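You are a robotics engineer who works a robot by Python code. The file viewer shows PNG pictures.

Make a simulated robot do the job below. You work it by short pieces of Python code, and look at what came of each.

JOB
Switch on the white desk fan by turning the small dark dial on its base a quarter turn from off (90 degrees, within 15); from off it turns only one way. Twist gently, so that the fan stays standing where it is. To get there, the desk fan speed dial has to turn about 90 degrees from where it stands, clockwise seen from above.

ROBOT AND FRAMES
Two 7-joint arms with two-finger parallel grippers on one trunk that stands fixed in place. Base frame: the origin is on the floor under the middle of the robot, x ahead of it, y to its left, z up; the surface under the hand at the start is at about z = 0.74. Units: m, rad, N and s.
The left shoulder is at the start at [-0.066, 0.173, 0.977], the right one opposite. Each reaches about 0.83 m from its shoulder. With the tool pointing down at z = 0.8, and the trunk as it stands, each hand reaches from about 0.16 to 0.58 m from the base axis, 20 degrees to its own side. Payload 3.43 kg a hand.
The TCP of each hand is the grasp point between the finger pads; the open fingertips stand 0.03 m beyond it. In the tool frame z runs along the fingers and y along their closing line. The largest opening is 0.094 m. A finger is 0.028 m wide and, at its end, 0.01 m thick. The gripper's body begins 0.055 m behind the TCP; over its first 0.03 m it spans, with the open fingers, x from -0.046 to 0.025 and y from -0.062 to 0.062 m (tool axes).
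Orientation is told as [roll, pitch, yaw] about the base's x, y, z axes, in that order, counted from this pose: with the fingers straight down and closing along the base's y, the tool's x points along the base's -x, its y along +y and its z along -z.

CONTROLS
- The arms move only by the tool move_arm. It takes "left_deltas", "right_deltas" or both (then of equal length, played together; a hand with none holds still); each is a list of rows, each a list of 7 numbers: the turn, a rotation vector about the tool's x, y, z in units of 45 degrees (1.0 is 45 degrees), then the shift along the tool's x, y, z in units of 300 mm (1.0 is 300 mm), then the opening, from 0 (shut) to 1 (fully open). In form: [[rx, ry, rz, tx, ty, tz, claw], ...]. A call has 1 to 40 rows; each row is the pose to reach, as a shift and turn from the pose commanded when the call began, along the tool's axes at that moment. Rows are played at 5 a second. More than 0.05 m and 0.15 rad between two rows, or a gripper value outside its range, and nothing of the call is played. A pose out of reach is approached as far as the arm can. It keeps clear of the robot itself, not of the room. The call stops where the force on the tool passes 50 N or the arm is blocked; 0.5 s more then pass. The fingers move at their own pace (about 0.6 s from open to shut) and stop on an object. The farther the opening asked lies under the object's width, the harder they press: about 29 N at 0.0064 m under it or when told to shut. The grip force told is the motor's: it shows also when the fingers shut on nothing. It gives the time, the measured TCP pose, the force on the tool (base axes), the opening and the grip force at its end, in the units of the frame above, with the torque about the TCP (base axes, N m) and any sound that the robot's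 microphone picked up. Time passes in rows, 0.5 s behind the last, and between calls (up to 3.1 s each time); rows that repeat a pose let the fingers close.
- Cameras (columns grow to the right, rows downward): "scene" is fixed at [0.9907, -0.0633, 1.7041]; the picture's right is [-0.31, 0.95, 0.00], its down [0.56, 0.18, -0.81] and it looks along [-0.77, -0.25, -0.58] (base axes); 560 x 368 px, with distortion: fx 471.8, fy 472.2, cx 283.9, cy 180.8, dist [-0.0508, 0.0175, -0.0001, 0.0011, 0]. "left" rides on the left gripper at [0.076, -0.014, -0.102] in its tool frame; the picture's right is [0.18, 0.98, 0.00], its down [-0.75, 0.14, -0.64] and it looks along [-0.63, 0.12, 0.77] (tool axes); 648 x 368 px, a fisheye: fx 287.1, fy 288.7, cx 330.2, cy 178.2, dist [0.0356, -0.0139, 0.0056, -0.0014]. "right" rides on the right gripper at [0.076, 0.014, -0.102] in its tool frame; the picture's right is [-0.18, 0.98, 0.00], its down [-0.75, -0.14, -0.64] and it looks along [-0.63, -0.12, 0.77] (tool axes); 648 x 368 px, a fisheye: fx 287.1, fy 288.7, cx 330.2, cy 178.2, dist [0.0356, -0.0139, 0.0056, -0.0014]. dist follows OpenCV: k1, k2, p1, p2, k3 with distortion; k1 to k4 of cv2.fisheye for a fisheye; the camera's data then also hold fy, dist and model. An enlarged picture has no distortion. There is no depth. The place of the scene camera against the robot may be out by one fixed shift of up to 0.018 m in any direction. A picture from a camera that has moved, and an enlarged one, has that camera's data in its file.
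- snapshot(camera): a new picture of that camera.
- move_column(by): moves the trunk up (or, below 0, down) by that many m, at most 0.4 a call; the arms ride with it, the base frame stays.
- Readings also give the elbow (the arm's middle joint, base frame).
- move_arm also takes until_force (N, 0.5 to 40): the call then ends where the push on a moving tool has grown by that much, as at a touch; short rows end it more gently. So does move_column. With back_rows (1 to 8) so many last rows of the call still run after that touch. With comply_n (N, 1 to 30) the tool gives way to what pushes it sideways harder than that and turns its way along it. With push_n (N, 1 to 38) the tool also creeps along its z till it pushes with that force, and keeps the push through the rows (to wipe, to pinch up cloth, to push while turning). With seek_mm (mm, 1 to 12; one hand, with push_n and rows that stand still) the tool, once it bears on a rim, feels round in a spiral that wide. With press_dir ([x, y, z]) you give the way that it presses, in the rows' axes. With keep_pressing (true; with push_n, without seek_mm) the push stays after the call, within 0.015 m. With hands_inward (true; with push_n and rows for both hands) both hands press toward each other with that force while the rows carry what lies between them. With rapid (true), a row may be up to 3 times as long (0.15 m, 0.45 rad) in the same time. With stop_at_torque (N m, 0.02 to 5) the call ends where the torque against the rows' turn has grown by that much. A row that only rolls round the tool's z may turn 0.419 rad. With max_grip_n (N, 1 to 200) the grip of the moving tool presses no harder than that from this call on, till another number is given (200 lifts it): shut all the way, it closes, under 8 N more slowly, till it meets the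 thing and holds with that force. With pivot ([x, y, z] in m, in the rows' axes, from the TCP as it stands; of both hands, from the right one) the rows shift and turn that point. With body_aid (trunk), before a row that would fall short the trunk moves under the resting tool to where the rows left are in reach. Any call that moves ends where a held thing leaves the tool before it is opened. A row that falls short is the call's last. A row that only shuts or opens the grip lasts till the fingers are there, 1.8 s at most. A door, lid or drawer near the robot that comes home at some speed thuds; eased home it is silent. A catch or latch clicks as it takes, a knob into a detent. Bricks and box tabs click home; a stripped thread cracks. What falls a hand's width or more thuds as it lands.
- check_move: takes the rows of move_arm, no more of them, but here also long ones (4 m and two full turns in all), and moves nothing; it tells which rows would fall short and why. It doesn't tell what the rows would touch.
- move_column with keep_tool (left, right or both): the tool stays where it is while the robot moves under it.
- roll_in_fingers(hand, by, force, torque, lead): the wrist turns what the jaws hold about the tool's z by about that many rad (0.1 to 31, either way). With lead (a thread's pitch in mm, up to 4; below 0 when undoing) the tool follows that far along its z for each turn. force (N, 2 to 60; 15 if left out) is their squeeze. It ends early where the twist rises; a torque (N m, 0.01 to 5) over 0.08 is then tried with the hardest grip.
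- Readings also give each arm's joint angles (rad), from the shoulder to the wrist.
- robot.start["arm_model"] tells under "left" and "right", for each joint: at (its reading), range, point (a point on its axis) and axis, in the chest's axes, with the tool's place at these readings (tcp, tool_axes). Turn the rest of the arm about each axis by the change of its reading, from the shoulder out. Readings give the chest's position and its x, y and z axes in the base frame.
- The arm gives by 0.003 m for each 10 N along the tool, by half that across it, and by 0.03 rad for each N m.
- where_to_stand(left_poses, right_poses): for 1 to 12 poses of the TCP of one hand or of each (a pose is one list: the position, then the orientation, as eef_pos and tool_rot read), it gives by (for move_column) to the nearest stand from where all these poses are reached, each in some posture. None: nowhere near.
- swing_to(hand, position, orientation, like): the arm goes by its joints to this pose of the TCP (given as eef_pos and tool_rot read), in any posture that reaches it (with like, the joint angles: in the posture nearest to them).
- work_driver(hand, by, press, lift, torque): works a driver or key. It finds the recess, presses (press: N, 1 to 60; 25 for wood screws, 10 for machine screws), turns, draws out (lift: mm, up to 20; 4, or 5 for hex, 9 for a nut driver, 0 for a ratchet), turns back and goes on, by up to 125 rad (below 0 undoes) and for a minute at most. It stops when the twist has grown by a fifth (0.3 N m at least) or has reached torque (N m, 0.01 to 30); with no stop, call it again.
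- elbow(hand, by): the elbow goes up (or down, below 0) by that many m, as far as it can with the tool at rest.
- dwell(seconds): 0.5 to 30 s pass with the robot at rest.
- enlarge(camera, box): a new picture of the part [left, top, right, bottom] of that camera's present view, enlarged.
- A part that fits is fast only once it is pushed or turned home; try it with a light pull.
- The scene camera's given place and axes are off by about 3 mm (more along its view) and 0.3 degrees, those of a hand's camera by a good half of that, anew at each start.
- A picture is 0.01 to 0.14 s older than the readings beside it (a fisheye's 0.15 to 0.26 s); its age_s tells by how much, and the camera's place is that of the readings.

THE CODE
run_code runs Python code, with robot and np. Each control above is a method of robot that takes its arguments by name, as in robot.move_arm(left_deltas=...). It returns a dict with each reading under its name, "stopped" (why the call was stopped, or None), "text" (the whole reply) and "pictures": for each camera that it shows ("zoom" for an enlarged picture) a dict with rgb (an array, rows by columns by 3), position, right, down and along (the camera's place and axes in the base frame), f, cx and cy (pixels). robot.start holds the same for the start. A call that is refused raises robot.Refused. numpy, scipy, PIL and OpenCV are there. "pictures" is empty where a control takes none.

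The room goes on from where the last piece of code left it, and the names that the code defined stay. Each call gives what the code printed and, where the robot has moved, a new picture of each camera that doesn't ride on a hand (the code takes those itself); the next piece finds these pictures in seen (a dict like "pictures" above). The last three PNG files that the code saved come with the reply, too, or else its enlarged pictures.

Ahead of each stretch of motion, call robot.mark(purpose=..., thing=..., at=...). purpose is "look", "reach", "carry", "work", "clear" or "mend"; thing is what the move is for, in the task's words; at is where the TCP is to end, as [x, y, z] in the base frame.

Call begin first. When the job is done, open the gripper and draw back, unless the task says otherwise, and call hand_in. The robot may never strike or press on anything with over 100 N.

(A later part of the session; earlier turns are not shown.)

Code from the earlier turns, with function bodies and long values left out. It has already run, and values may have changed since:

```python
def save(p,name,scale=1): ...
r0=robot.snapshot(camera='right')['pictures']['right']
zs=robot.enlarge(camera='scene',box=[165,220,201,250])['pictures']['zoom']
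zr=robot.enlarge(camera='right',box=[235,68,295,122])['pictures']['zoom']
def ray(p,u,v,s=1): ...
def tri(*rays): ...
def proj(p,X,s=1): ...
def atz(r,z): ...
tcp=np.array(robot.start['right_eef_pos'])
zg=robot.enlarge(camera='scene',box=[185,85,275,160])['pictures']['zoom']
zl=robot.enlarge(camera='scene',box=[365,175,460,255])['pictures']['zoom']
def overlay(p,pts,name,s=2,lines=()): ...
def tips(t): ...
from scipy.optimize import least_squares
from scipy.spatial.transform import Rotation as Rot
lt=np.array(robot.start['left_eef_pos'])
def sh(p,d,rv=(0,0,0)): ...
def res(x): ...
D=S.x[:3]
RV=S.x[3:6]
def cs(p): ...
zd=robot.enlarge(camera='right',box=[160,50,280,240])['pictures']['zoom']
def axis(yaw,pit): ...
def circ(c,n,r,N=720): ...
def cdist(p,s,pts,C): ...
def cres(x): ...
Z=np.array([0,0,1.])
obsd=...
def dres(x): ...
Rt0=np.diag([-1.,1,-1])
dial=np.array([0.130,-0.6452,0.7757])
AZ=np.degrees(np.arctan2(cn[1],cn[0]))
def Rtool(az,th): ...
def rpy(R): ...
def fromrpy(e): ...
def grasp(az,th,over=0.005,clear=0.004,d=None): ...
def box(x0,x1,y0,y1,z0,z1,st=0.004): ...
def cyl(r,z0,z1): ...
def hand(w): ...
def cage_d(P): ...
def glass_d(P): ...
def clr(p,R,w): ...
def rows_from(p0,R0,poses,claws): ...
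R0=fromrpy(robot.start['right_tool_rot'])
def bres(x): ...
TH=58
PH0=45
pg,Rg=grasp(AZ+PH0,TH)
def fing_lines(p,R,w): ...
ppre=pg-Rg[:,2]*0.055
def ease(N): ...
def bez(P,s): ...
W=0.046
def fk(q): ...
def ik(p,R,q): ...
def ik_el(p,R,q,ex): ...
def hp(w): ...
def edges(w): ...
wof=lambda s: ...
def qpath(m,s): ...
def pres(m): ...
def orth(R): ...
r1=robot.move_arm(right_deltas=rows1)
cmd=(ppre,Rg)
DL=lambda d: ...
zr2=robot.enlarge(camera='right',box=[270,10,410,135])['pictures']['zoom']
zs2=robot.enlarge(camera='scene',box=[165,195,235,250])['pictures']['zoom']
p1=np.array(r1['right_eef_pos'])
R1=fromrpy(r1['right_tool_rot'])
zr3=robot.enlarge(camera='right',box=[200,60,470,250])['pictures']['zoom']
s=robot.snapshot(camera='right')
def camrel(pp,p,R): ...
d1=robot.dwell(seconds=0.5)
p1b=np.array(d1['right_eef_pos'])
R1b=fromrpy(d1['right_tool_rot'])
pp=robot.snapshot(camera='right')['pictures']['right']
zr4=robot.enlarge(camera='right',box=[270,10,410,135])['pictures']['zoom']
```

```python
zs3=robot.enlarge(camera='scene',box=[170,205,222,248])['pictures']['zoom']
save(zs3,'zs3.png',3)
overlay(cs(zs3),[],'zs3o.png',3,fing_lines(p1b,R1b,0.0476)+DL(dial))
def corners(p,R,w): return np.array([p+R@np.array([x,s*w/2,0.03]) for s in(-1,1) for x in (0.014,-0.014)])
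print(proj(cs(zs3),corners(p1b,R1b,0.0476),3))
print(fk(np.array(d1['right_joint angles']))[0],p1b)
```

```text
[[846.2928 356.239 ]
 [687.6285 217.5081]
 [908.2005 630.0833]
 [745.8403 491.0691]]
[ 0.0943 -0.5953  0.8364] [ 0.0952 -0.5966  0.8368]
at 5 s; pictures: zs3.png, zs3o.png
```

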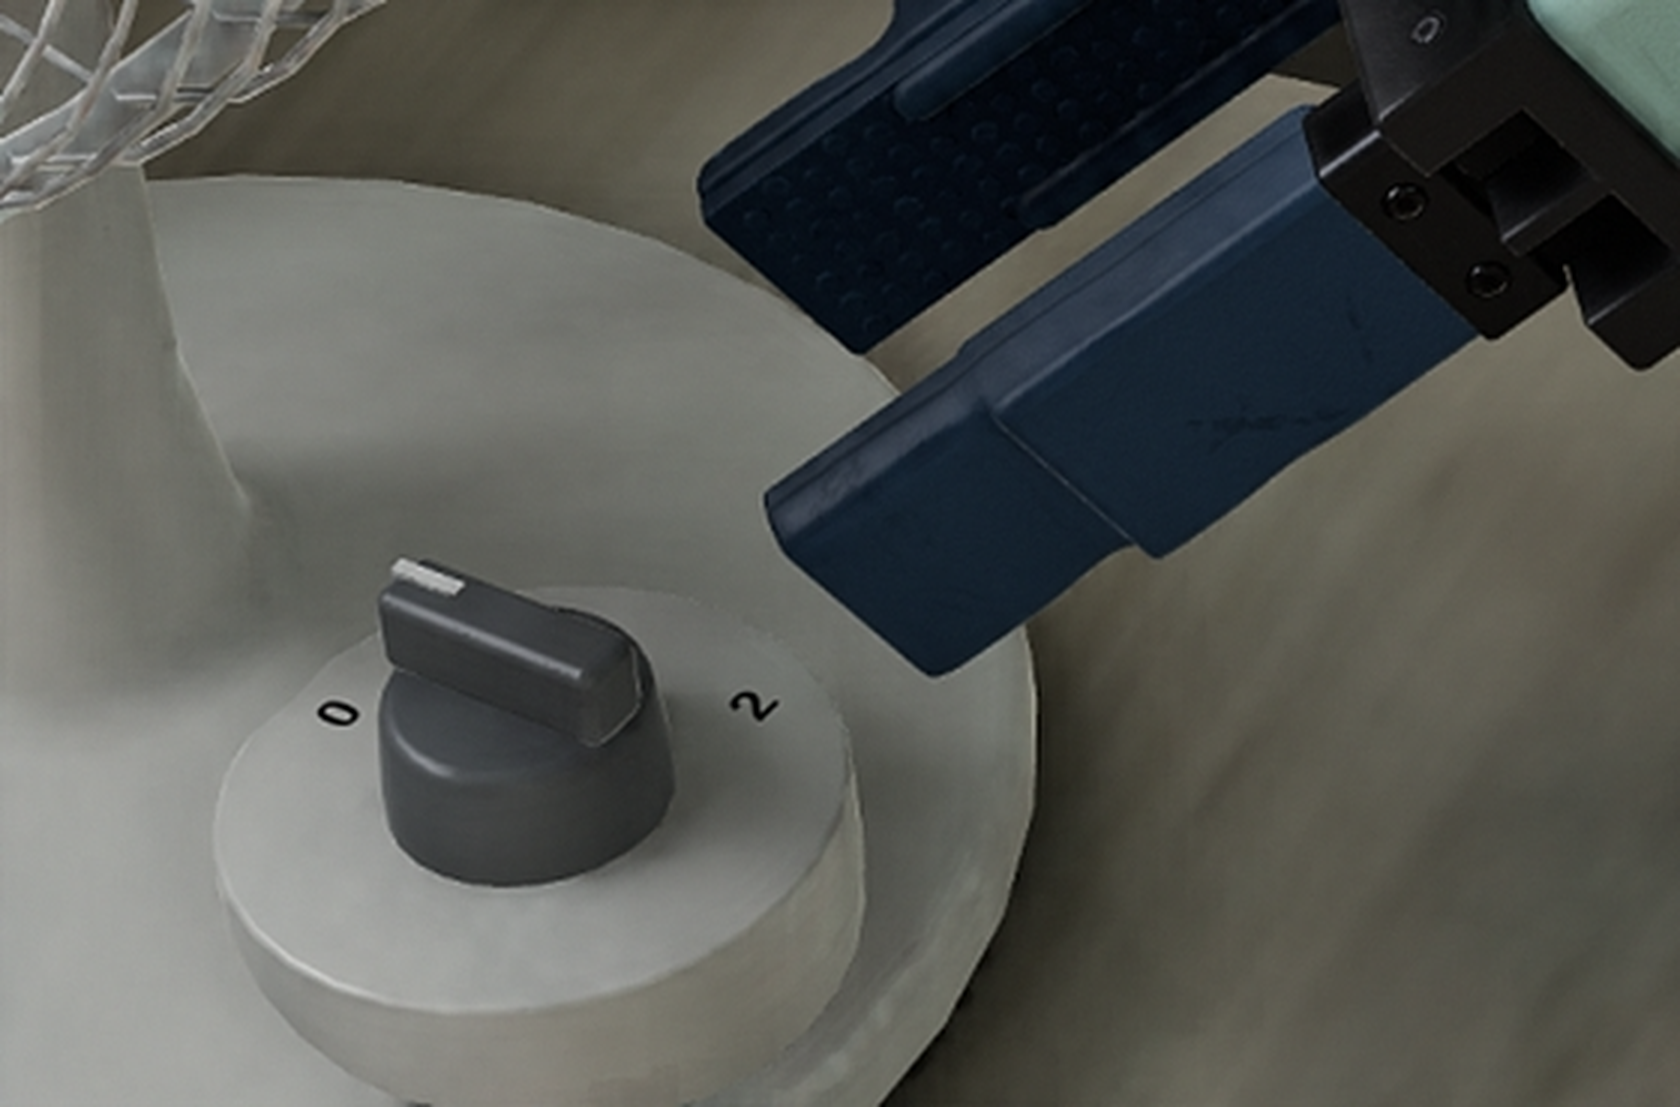

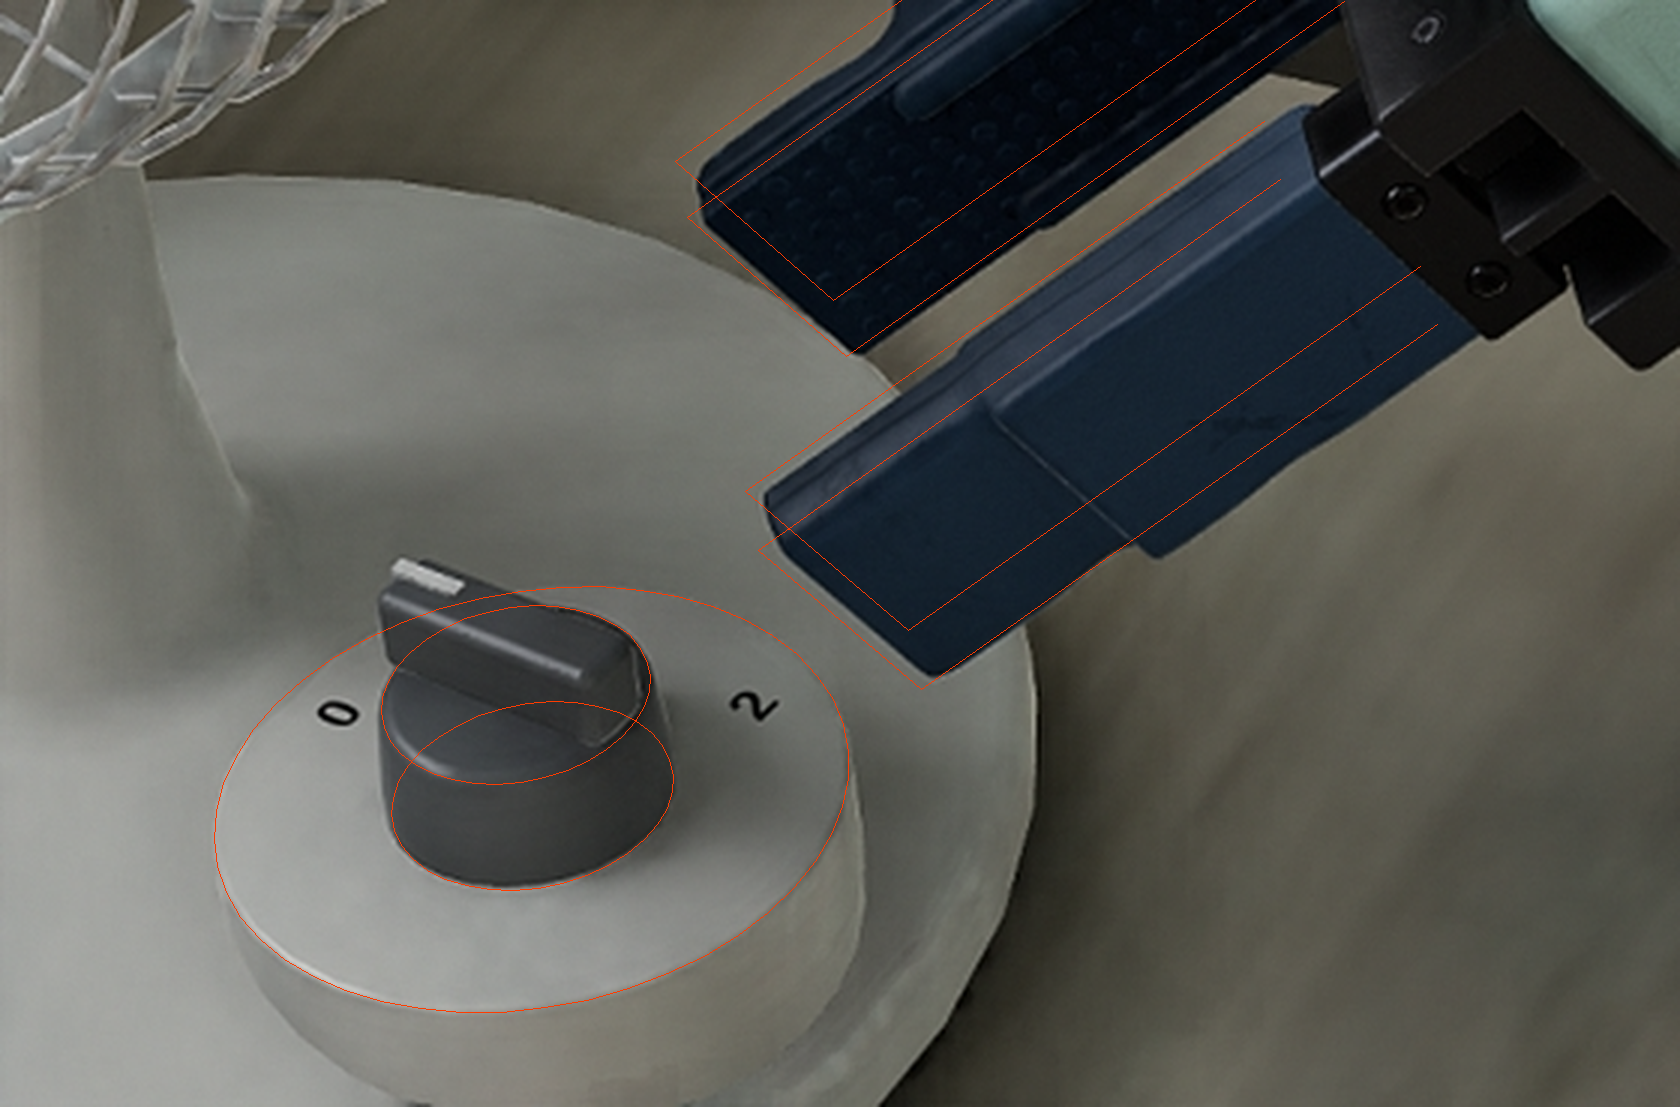

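```python
Rc_nom=orth(np.array([[-0.1845,-0.7535,-0.6312],[0.9828,-0.1414,-0.1186],[0,-0.6422,0.7665]]))
tc_nom=np.array([0.076,0.014,-0.102])
def hc(pic,p,R,dt,dr):
    q=dict(pic);M=R@Rot.from_rotvec(dr).as_matrix()@Rc_nom
    q['position']=p+R@(tc_nom+dt);q['right'],q['down'],q['along']=M[:,0],M[:,1],M[:,2];return q
def pdist(pic,s,uv,X):
    o,d=ray(pic,*uv,s);e=(X-o)-((X-o)@d)*d;return [e@np.array(pic['right']),e@np.array(pic['down'])]
o4={'plate':[(82,668),(110,630),(200,575),(350,518),(500,483),(650,464),(780,461),(880,470),(950,495),(980,535),(950,590),(850,650),(760,685),(100,708),(170,740)],
    'bot':[(332,650),(380,615),(470,585),(570,568),(660,563),(715,574),(735,595)],
    'top':[(374,852),(420,825),(500,802),(580,790),(745,795),(400,872)]}
def ures(x):
    d=x[0:3];rv=x[3:6];dt=x[6:9];dr=x[9:12];c=x[12:15];rp,rb,rt,ht=x[15:19];tz,hw,g=x[19:22]
    e0=x[22:25];e1=x[25:28]
    r=[]
    S_=lambda p:sh(p,d,rv)
    H0=lambda p:hc(p,tcp+e0,R0,dt,dr);H1=lambda p:hc(p,p1b,R1b,dt,dr)
    for k,(z,rad) in {'plate':(0,rp),'bot':(0,rb),'top':(ht,rt)}.items():
        C=circ(c+Z*z,Z,rad,180)
        r+=[v/0.0005 for v in cdist(S_(zs),2,obsd[k][0][2],C)+cdist(H0(zr),2,obsd[k][1][2],C)+cdist(H1(zr4),2,o4[k],C)]
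    T=lambda p,R,w,sx,sy:p+R@np.array([sx*hw,sy*(w/2+g),tz])
    f=[]
    for uv,sx,sy in (((858,356),1,-1),((702,221),-1,-1),((762,496),-1,1)): f+=pdist(S_(zs3),3,uv,T(p1b,R1b,0.046,sx,sy))
    for uv,sx,sy in (((137,1060),1,-1),((904,924),1,1)): f+=pdist(H1(zr4),2,uv,T(p1b,R1b,0.046,sx,sy))
    f+=pdist(H1(zr3),2,(465,668),T(p1b,R1b,0.046,-1,-1))
    for uv,sx,sy in (((833,551),1,-1),((942,795),-1,-1)): f+=pdist(H0(zd),2,uv,T(tcp+e0,R0,0.0939,sx,sy))
    for uv,sx,sy in (((838,182),1,1),((840,275),-1,1)): f+=pdist(H0(r0),2,uv,T(tcp+e0,R0,0.0939,sx,sy))
    for pic,t,ob in ((zl,lt+e1,[(259,547),(741,652)]),(zg,tcp+e0,[(343,595),(680,657)])):
        for uv,sy in zip(ob,(-1,1)): f+=pdist(S_(pic),2,uv,T(t,Rt0,0.0939,-1,sy))
    r+=[v/0.0004 for v in f]
    r+=list(d/0.012)+list(rv/0.004)+list(dt/0.002)+list(dr/0.003)+[(tz-0.03)/0.001,(hw-0.014)/0.0005,g/0.001]+list(e0/0.001)+list(e1/0.001)
    return np.array(r)
x0=np.r_[D,RV,np.zeros(6),dial,0.0347,0.0154,0.0146,0.015,0.03,0.014,0.0008,np.zeros(6)]
SU=least_squares(ures,x0,x_scale=0.001,max_nfev=40)
x=SU.x;sd=np.sqrt(np.diag(np.linalg.inv(SU.jac.T@SU.jac)))
print('scene',x[:6],'\nmount',x[6:12],'\ndial',x[12:19],sd[12:19],'\nfing',x[19:22],x[22:],np.sqrt((SU.fun**2).mean()))
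```

```text
scene [-0.0037 -0.0043 -0.0149  0.0008 -0.0028  0.002 ] 
mount [-0.0005  0.0004 -0.0014  0.0023 -0.0014 -0.0007] 
dial [ 0.1309 -0.6457  0.7771  0.0347  0.0155  0.0146  0.0149] [0.0004 0.0006 0.0005 0.0001 0.0002 0.0001 0.0002] 
fing [0.0295 0.0138 0.0009] [-0.     -0.0006  0.0006 -0.0002 -0.0001  0.0002] 0.45568600323551206
at 5 s; pictures: none, as the robot has not moved
```

```python
dial=x[12:15].copy();D=x[:3].copy();RV=x[3:6].copy();DT=x[6:9].copy();DR=x[9:12].copy();XU=x.copy()
pg,Rg=grasp(AZ+PH0,TH,over=0.005,clear=0.0035);print(pg)
ss=ease(8)
poses=[(cmd[0]+(pg-cmd[0])*s,Rg) for s in ss]
robot.mark(purpose='reach',thing='desk fan speed dial',at=[float(v) for v in pg])
r2=robot.move_arm(right_deltas=rows_from(*cmd,poses,[W/0.094]*len(poses)),until_force=5)
def show(r): print('stopped',r['stopped']);print('\n'.join(l for l in r['text'].split('\n') if not l.startswith(('left','chest axes','trunk'))))
show(r2);cmd=(pg,Rg)
def pose(r): return np.array(r['right_eef_pos']),fromrpy(r['right_tool_rot'])
p2,R2=pose(r2)
zr5=robot.enlarge(camera='right',box=[240,40,430,210])['pictures']['zoom']
overlay(hc(zr5,p2,R2,DT,DR),[],'zr5.png',2,fing_lines(p2,R2,0.0478)+DL(dial))
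zs5=robot.enlarge(camera='scene',box=[150,180,260,260])['pictures']['zoom']
overlay(cs(zs5),[],'zs5.png',2,fing_lines(p2,R2,0.0478)+DL(dial)[:1])
```

```text
[ 0.1235 -0.6351  0.8084]
stopped None
time_s: 7.7
right_eef_pos: [0.1226, -0.6356, 0.8075]
right_tool_rot: [-0.002, -1.009, -0.964]
right_contact_force: [-0.6, 0.3, 0.6]
right_wrist_torque: [-0.01, 0.02, -0.02]
right_gripper_width: 0.046
right_finger_force: 0.2
right_joint angles: [1.173, 0.318, -0.105, 2.229, -0.421, -0.84, 0.194]
right_elbow: [0.0204, -0.3915, 1.2022]
right joints allow a turn about the tool's z of: [3.665, -5.236]
chest position: [-0.0969, 0.0014, 0.9818]
at 8 s; pictures: scene, zr5.png, zs5.png
```

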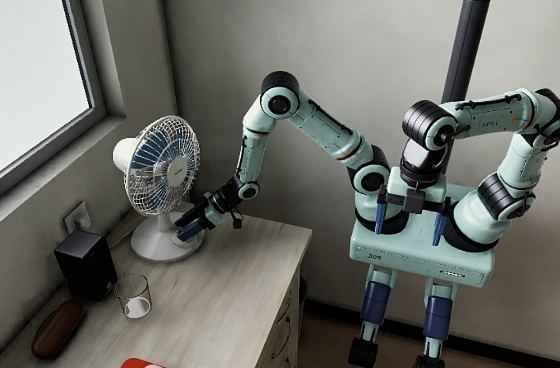

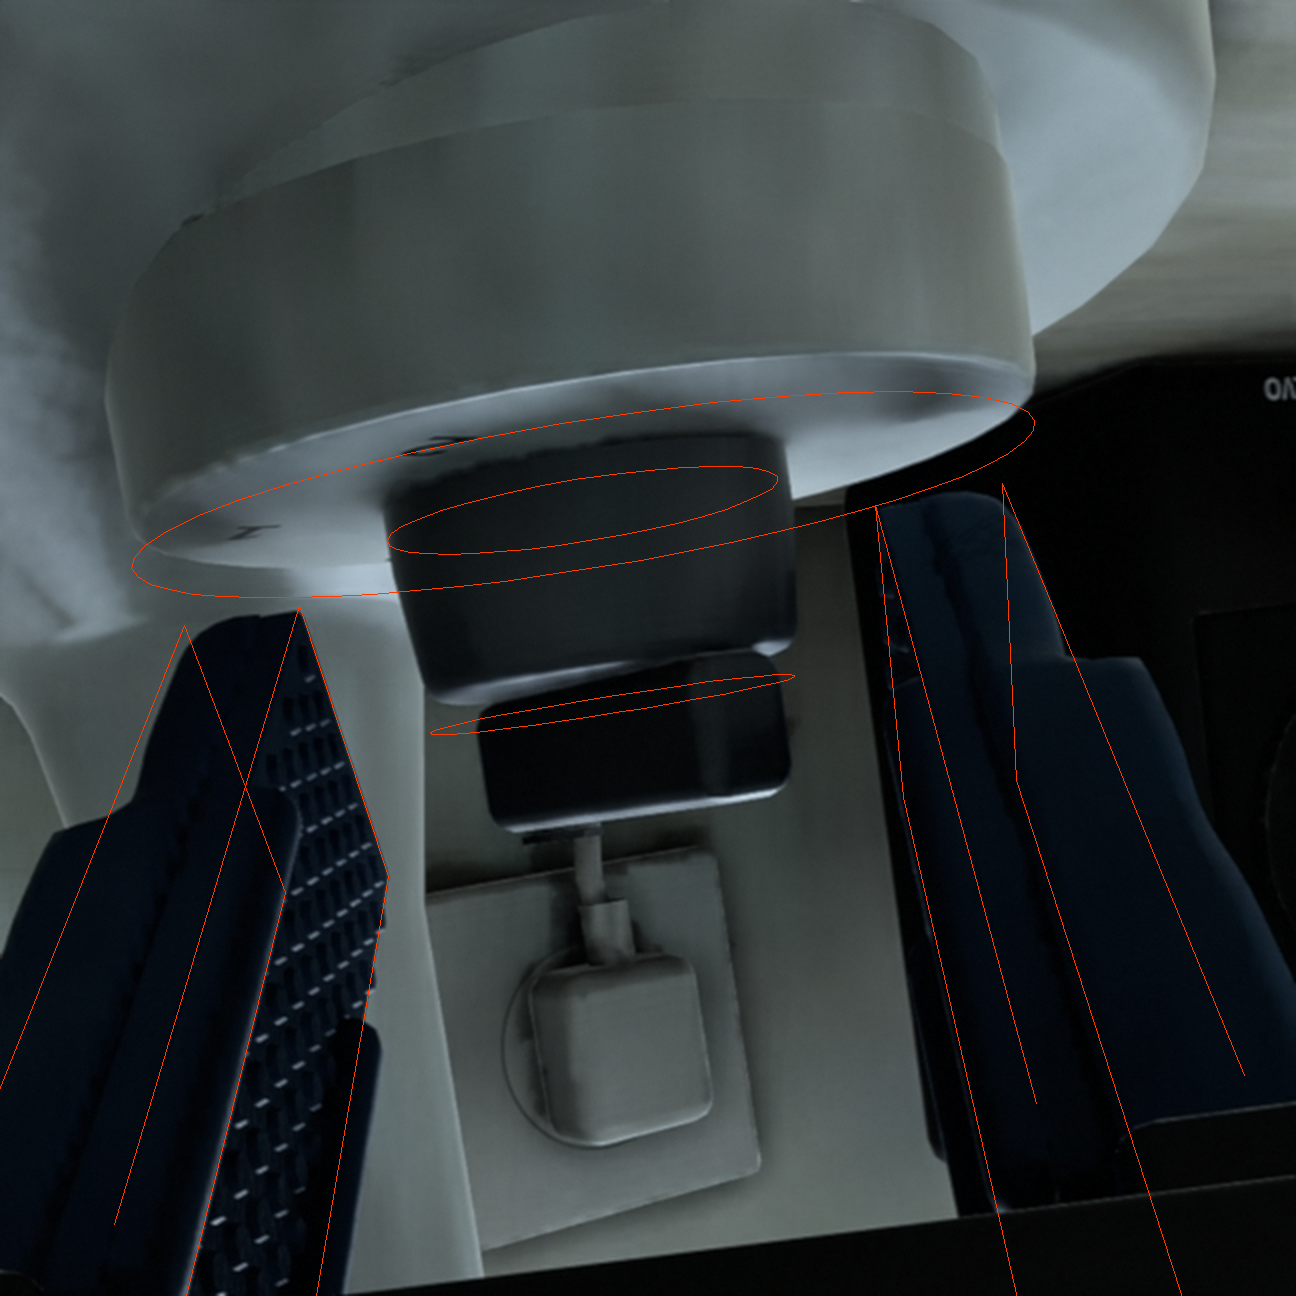

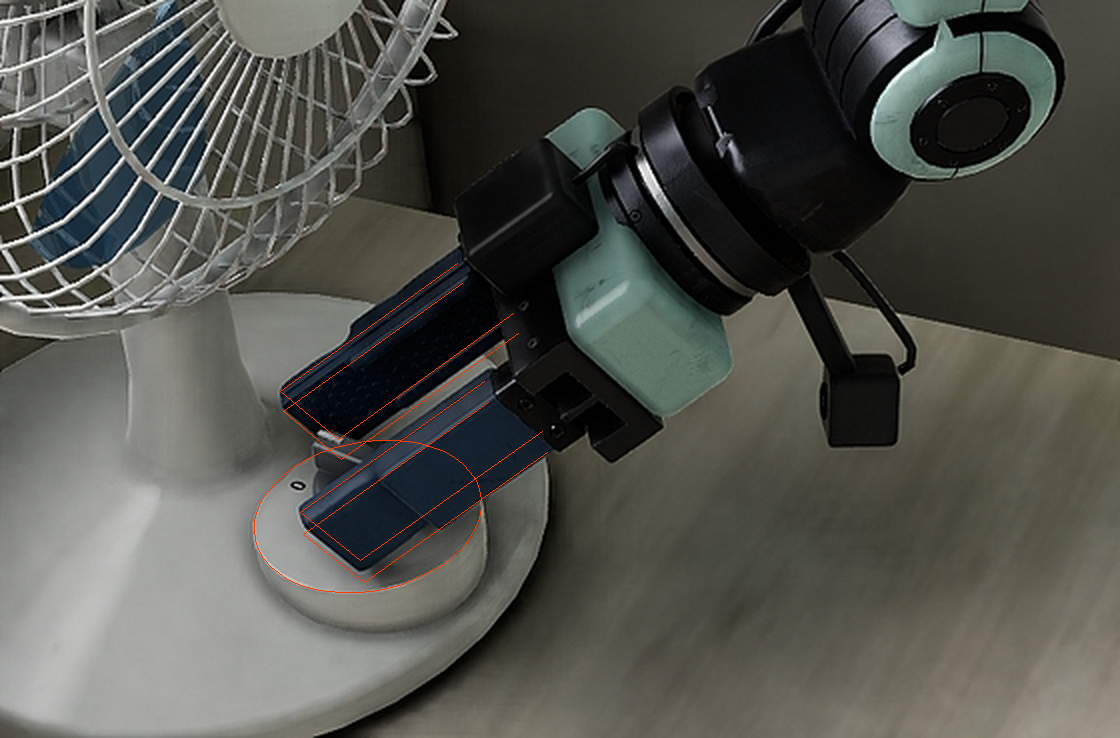

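```python
pg2=pg+Rg[:,1]*0.0012
robot.mark(purpose='reach',thing='desk fan speed dial',at=[float(v) for v in pg2])
r3=robot.move_arm(right_deltas=rows_from(*cmd,[(pg2,Rg)]*4,[0.04/0.094,0,0,0]),max_grip_n=20)
show(r3);cmd=(pg2,Rg)
def look(r,tag=''):
    p,R=pose(r);w=r['right_gripper_width']+0.0018
    a=robot.enlarge(camera='right',box=[240,40,430,210])['pictures']['zoom'];a=hc(a,p,R,DT,DR)
    overlay(a,[],'a%s.png'%tag,2,fing_lines(p,R,w)+DL(dial))
    b=cs(robot.enlarge(camera='scene',box=[125,190,235,275])['pictures']['zoom'])
    overlay(b,[],'b%s.png'%tag,2,DL(dial)[:1])
    return a,b
a3,b3=look(r3,'3')
```

```text
stopped None
time_s: 9.2
right_eef_pos: [0.1238, -0.6349, 0.8083]
right_tool_rot: [-0.002, -1.009, -0.965]
right_contact_force: [0.2, -0.5, 0.8]
right_mean force: [-0.65, -0.52, 0.05]
right_wrist_torque: [-0.02, 0.01, 0.0]
right_gripper_width: 0.0308
right_finger_force: 17.0
right_joint angles: [1.169, 0.318, -0.105, 2.232, -0.415, -0.84, 0.19]
right_elbow: [0.0231, -0.3924, 1.2013]
right joints allow a turn about the tool's z of: [3.665, -5.236]
chest position: [-0.0969, 0.0014, 0.9818]
at 9 s; pictures: scene, a3.png, b3.png
```

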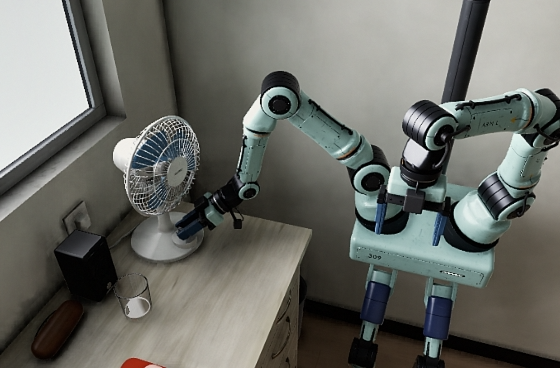

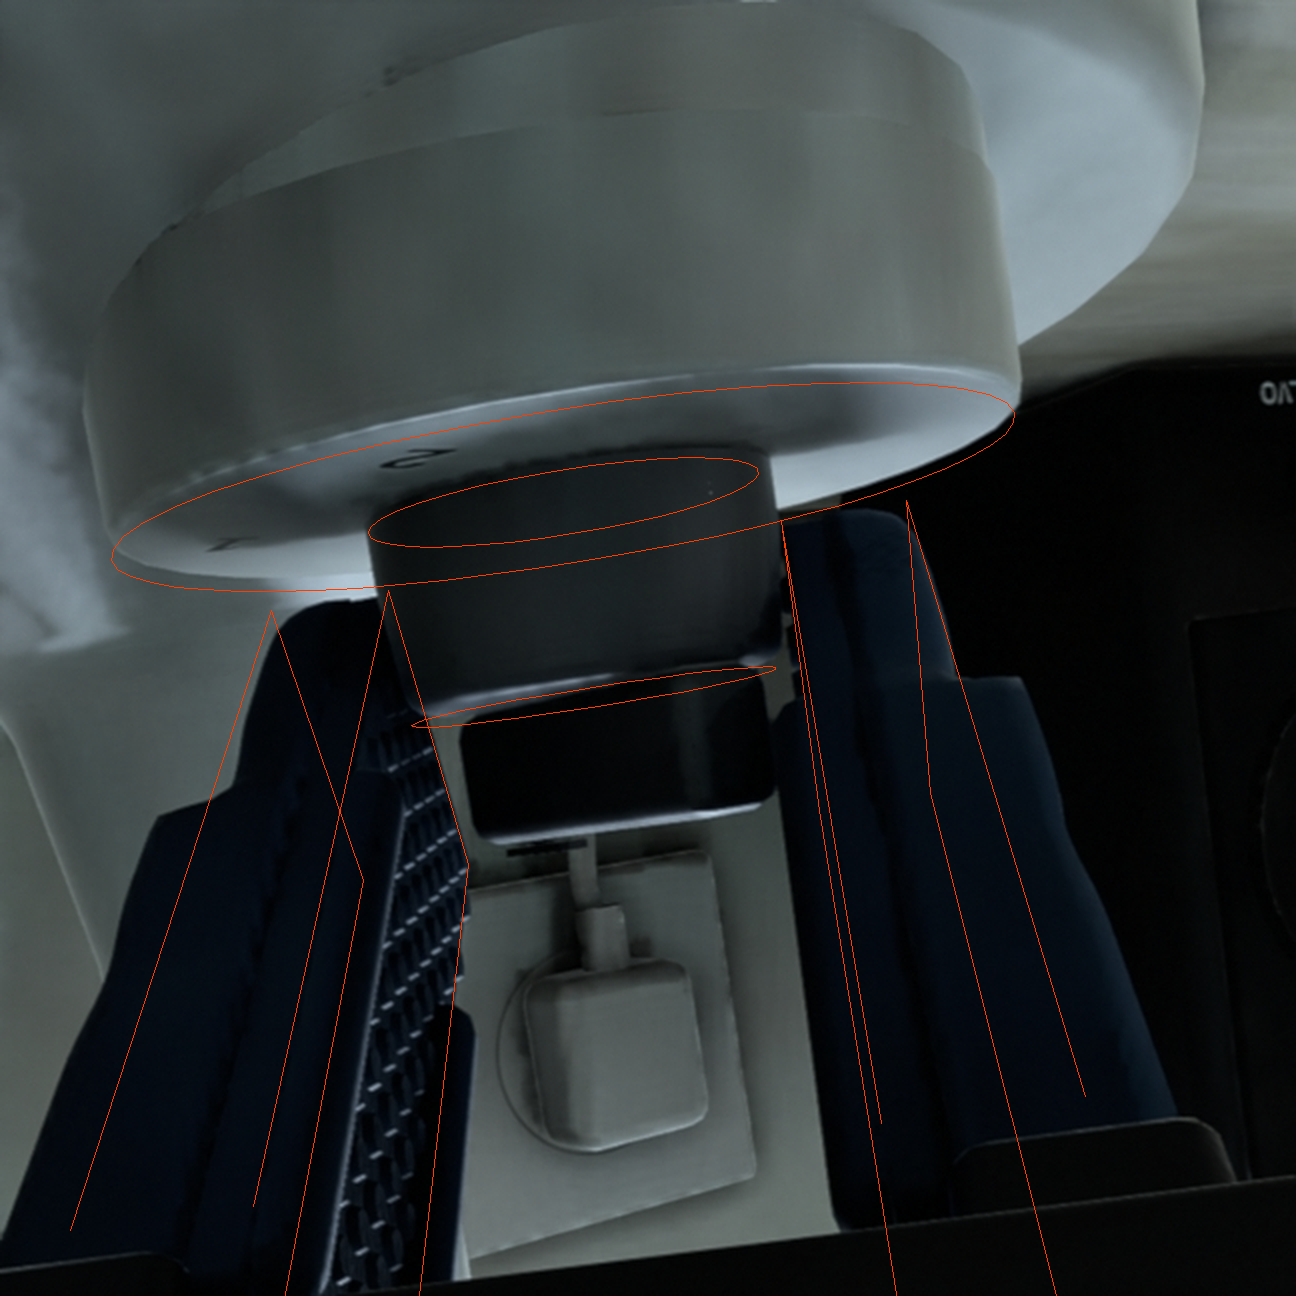

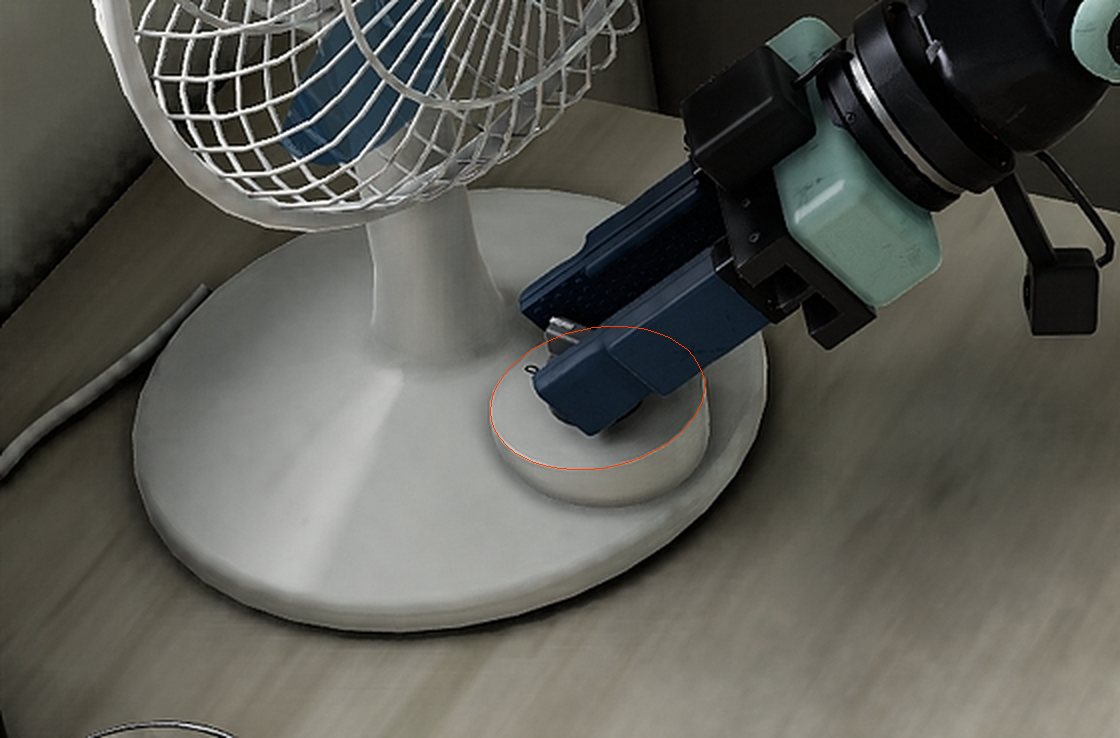

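```python
piv=dial+Rg[:,1]*0.0012
def turned(a):
    Q=Rot.from_rotvec(-Z*np.radians(a)).as_matrix();return piv+Q@(pg2-piv),Q@Rg
poses=[turned(25*s) for s in ease(9)]
robot.mark(purpose='work',thing='desk fan speed dial',at=[float(v) for v in turned(90)[0]])
r4=robot.move_arm(right_deltas=rows_from(*cmd,poses,[0]*len(poses)),until_force=8,stop_at_torque=0.4)
show(r4);cmd=poses[-1];print(cmd[0],rpy(cmd[1]))
a4,b4=look(r4,'4')
```

```text
stopped None
time_s: 11.4
right_eef_pos: [0.1297, -0.6328, 0.809]
right_tool_rot: [0.0, -1.013, -1.394]
right_contact_force: [-1.6, -0.4, 1.2]
right_wrist_torque: [-0.02, -0.02, 0.01]
right_gripper_width: 0.0308
right_finger_force: 17.2
right_joint angles: [0.909, 0.319, -0.126, 2.231, 0.408, -0.815, -0.101]
right_elbow: [0.05, -0.378, 1.1988]
right joints allow a turn about the tool's z of: [5.236, -5.585]
chest position: [-0.097, 0.0014, 0.9817]
[ 0.1297 -0.6322  0.8084] [ 0.     -1.0123 -1.4004]
at 11 s; pictures: scene, a4.png, b4.png
```

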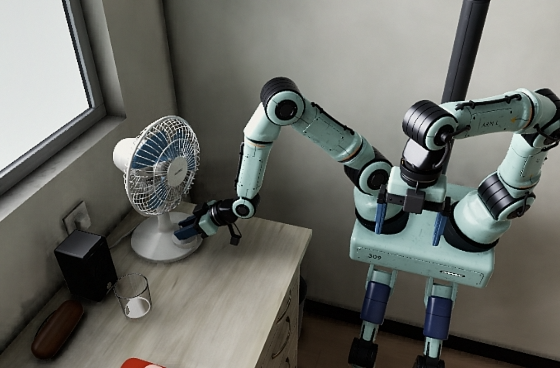

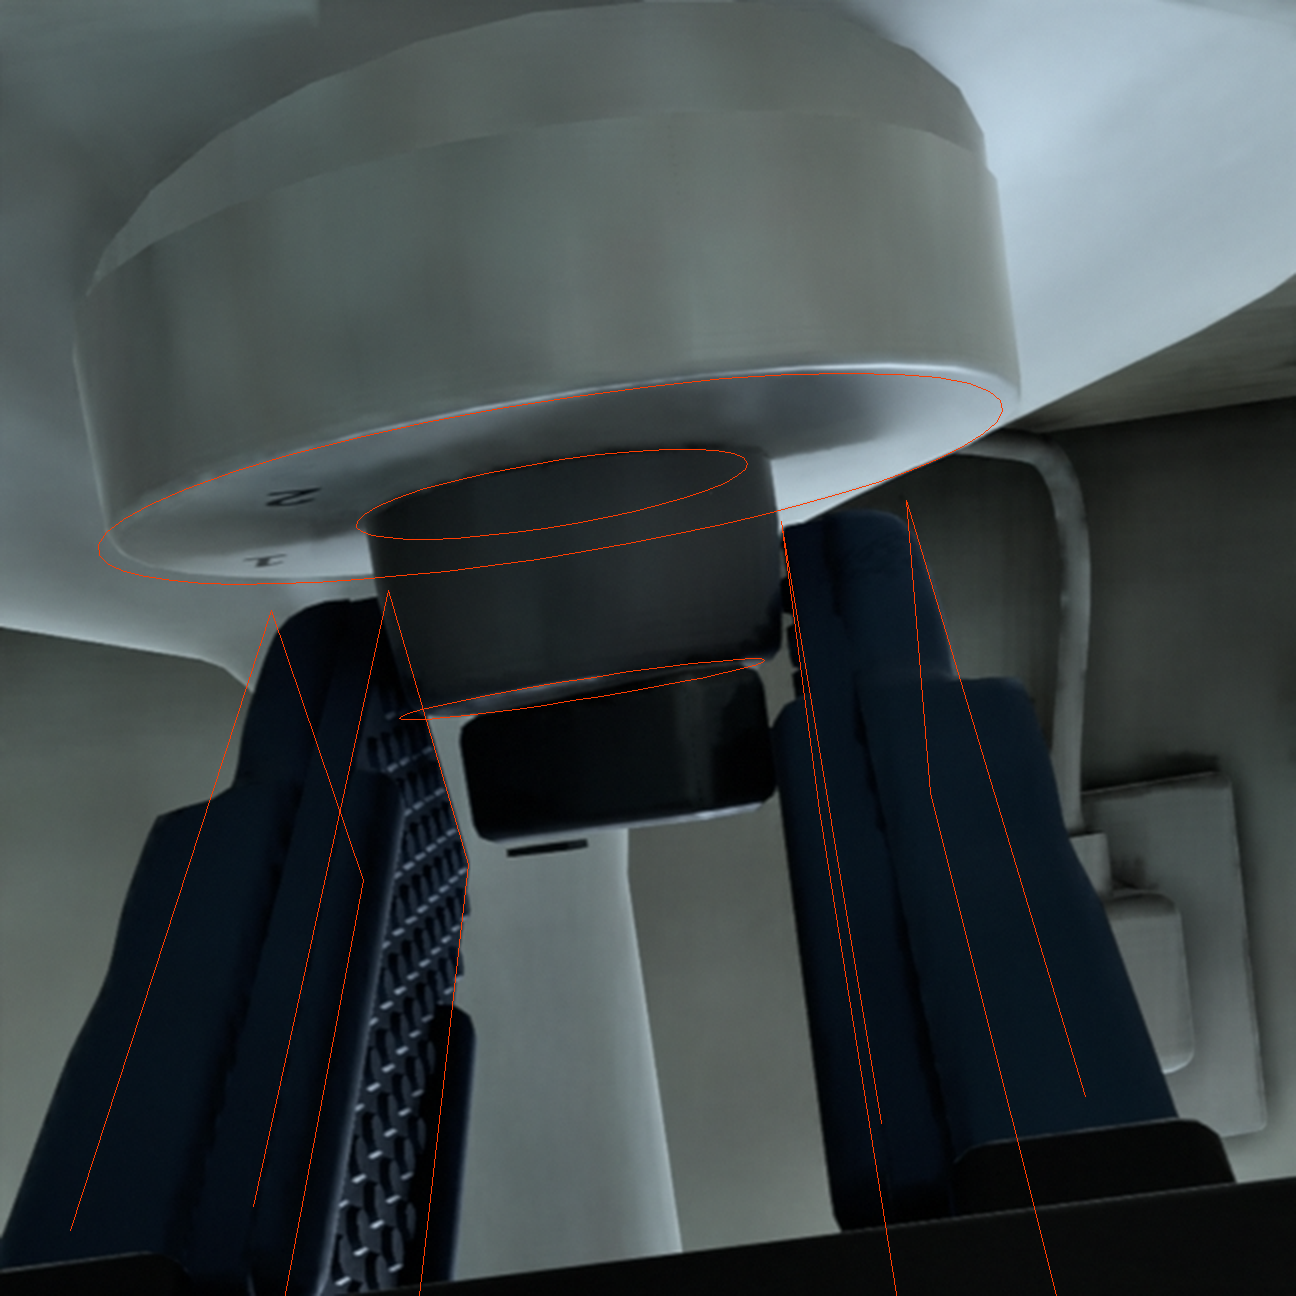

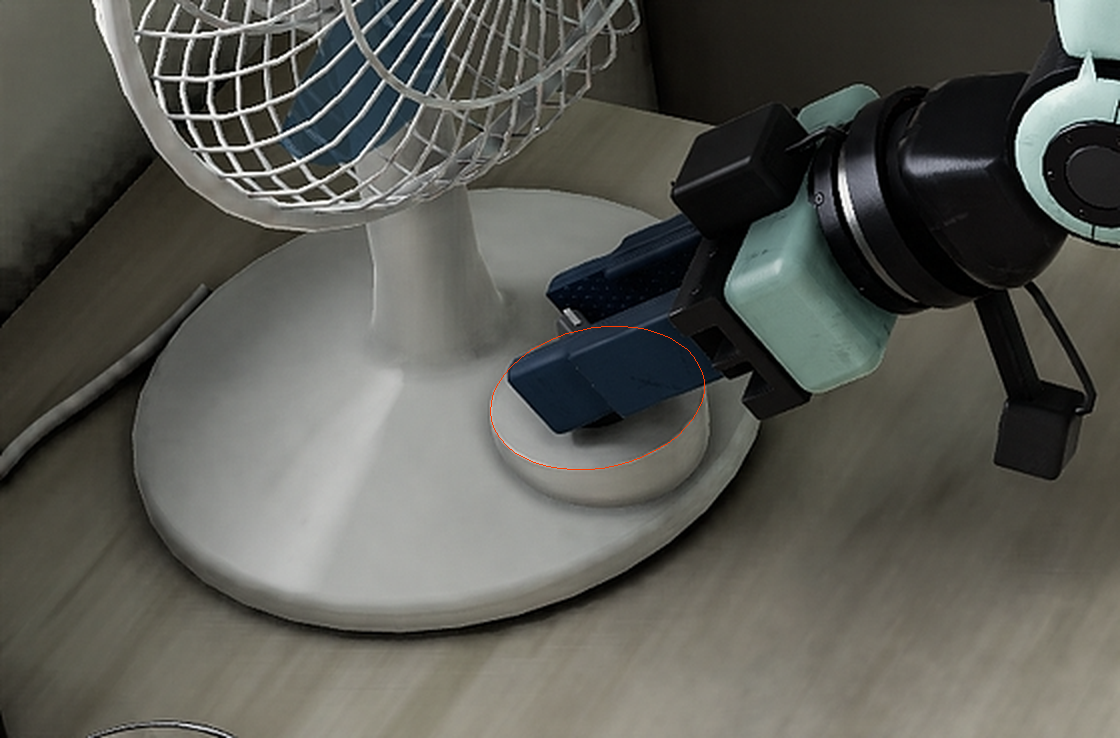

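```python
poses=[turned(25+65.4*s) for s in ease(21)]
rows=rows_from(*cmd,poses,[0]*len(poses))
ck=robot.check_move(right_deltas=rows)['text'];print(ck)
if 'every row' in ck:
    robot.mark(purpose='work',thing='desk fan speed dial',at=[float(v) for v in poses[-1][0]])
    r5=robot.move_arm(right_deltas=rows,until_force=8,stop_at_torque=0.4)
    show(r5);cmd=poses[-1];print(cmd[0],rpy(cmd[1]))
    a5,b5=look(r5,'5')
```

```text
every row is in reach
stopped None
time_s: 15.9
right_eef_pos: [0.1424, -0.6378, 0.8084]
right_tool_rot: [-0.005, -1.01, -2.536]
right_contact_force: [0.0, -2.6, 1.5]
right_wrist_torque: [-0.04, -0.01, 0.01]
right_gripper_width: 0.0308
right_finger_force: 17.6
right_joint angles: [0.744, 0.635, -0.037, 1.449, 1.972, -1.316, -0.7]
right_elbow: [0.1205, -0.3984, 1.1195]
right joints allow a turn about the tool's z of: [3.84, -2.269]
chest position: [-0.0969, 0.0012, 0.982]
heard: click
[ 0.1426 -0.6377  0.8084] [ 0.     -1.0123 -2.5418]
at 17 s; pictures: scene, a5.png, b5.png
```

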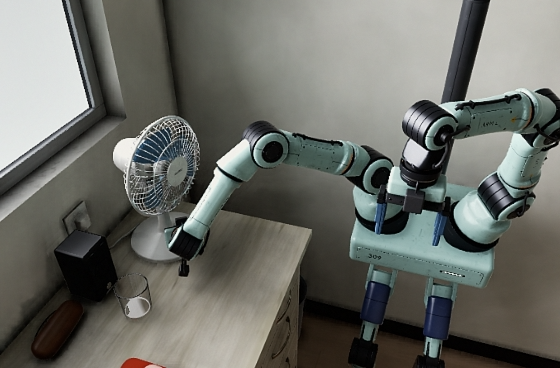

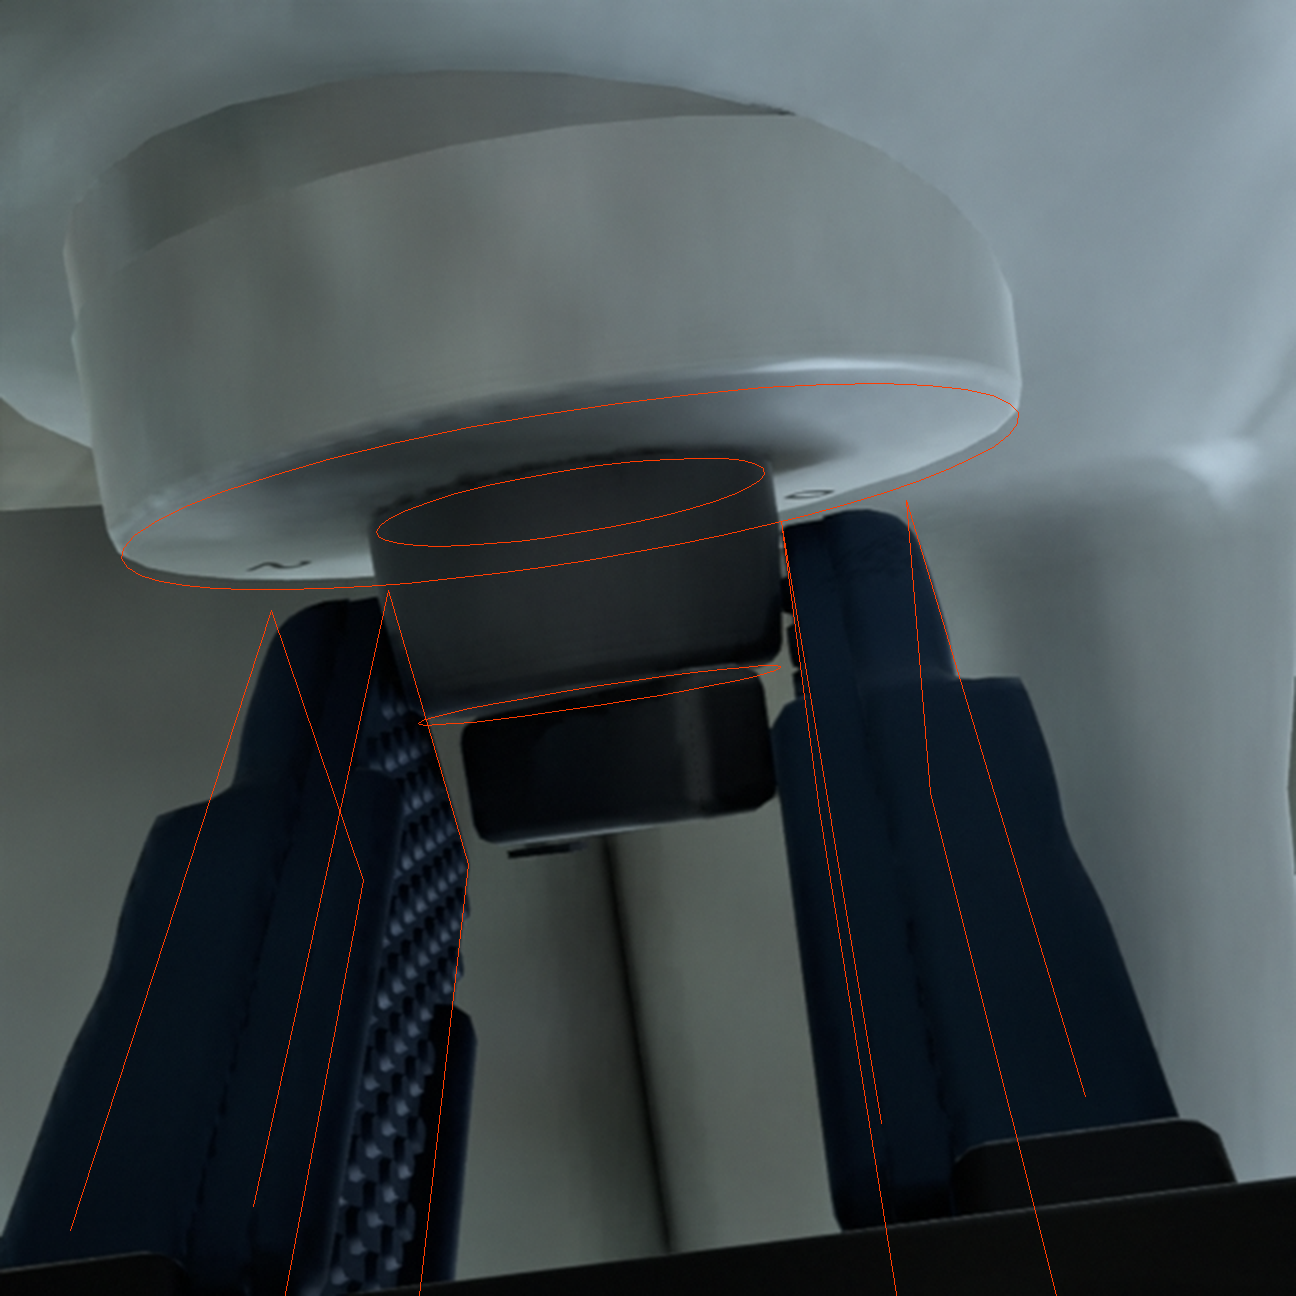

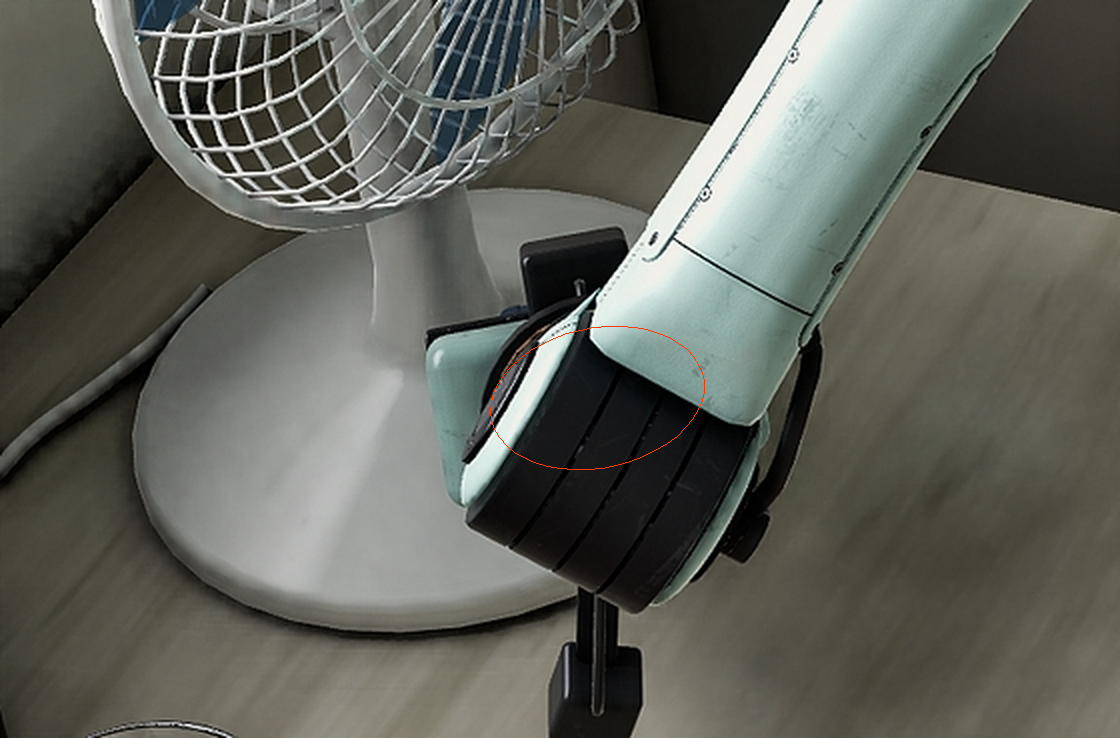

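```python
p,R=cmd
pend=p-R[:,2]*0.10+np.array([-0.02,0.09,0.025])
Bz=[p,p-R[:,2]*0.07,p-R[:,2]*0.10+np.array([0,0.02,0.005]),pend]
poses=[(p,R)]*2+[(bez(Bz,s),R) for s in ease(12)]
ws=[0.046]*8+list(np.linspace(0.054,0.094,6))
print([min(clr(a,b,w).values()) for (a,b),w in zip(poses,ws)],pend)
rows=rows_from(*cmd,poses,[min(1,w/0.094) for w in ws])
ck=robot.check_move(right_deltas=rows)['text'];print(ck)
if 'every row' in ck and min(min(clr(a,b,w).values()) for (a,b),w in zip(poses,ws))>12:
    robot.mark(purpose='clear',thing='desk fan speed dial',at=[float(v) for v in pend])
    r6=robot.move_arm(right_deltas=rows)
    show(r6);cmd=poses[-1]
    ze=robot.enlarge(camera='scene',box=[165,220,201,250])['pictures']['zoom'];save(ze,'ze.png',2)
    zq2=robot.enlarge(camera='scene',box=[40,195,240,335])['pictures']['zoom'];save(zq2,'zq2.png',2)
```

```text
[19, 19, 20, 24, 30, 39, 48, 51, 57, 65, 73, 81, 87, 88] [ 0.1926 -0.4998  0.8863]
every row is in reach
stopped None
time_s: 22.5
right_eef_pos: [0.1926, -0.4996, 0.8859]
right_tool_rot: [0.008, -1.011, -2.546]
right_contact_force: [-0.7, -0.5, 0.2]
right_wrist_torque: [-0.03, 0.02, 0.0]
right_gripper_width: 0.0941
right_finger_force: 0.1
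right_joint angles: [0.482, 0.419, 0.054, 1.702, 2.086, -1.583, -0.522]
right_elbow: [0.113, -0.3395, 1.1884]
right joints allow a turn about the tool's z of: [3.665, -2.443]
chest position: [-0.0969, 0.0014, 0.982]
at 22 s; pictures: scene, ze.png, zq2.png
```

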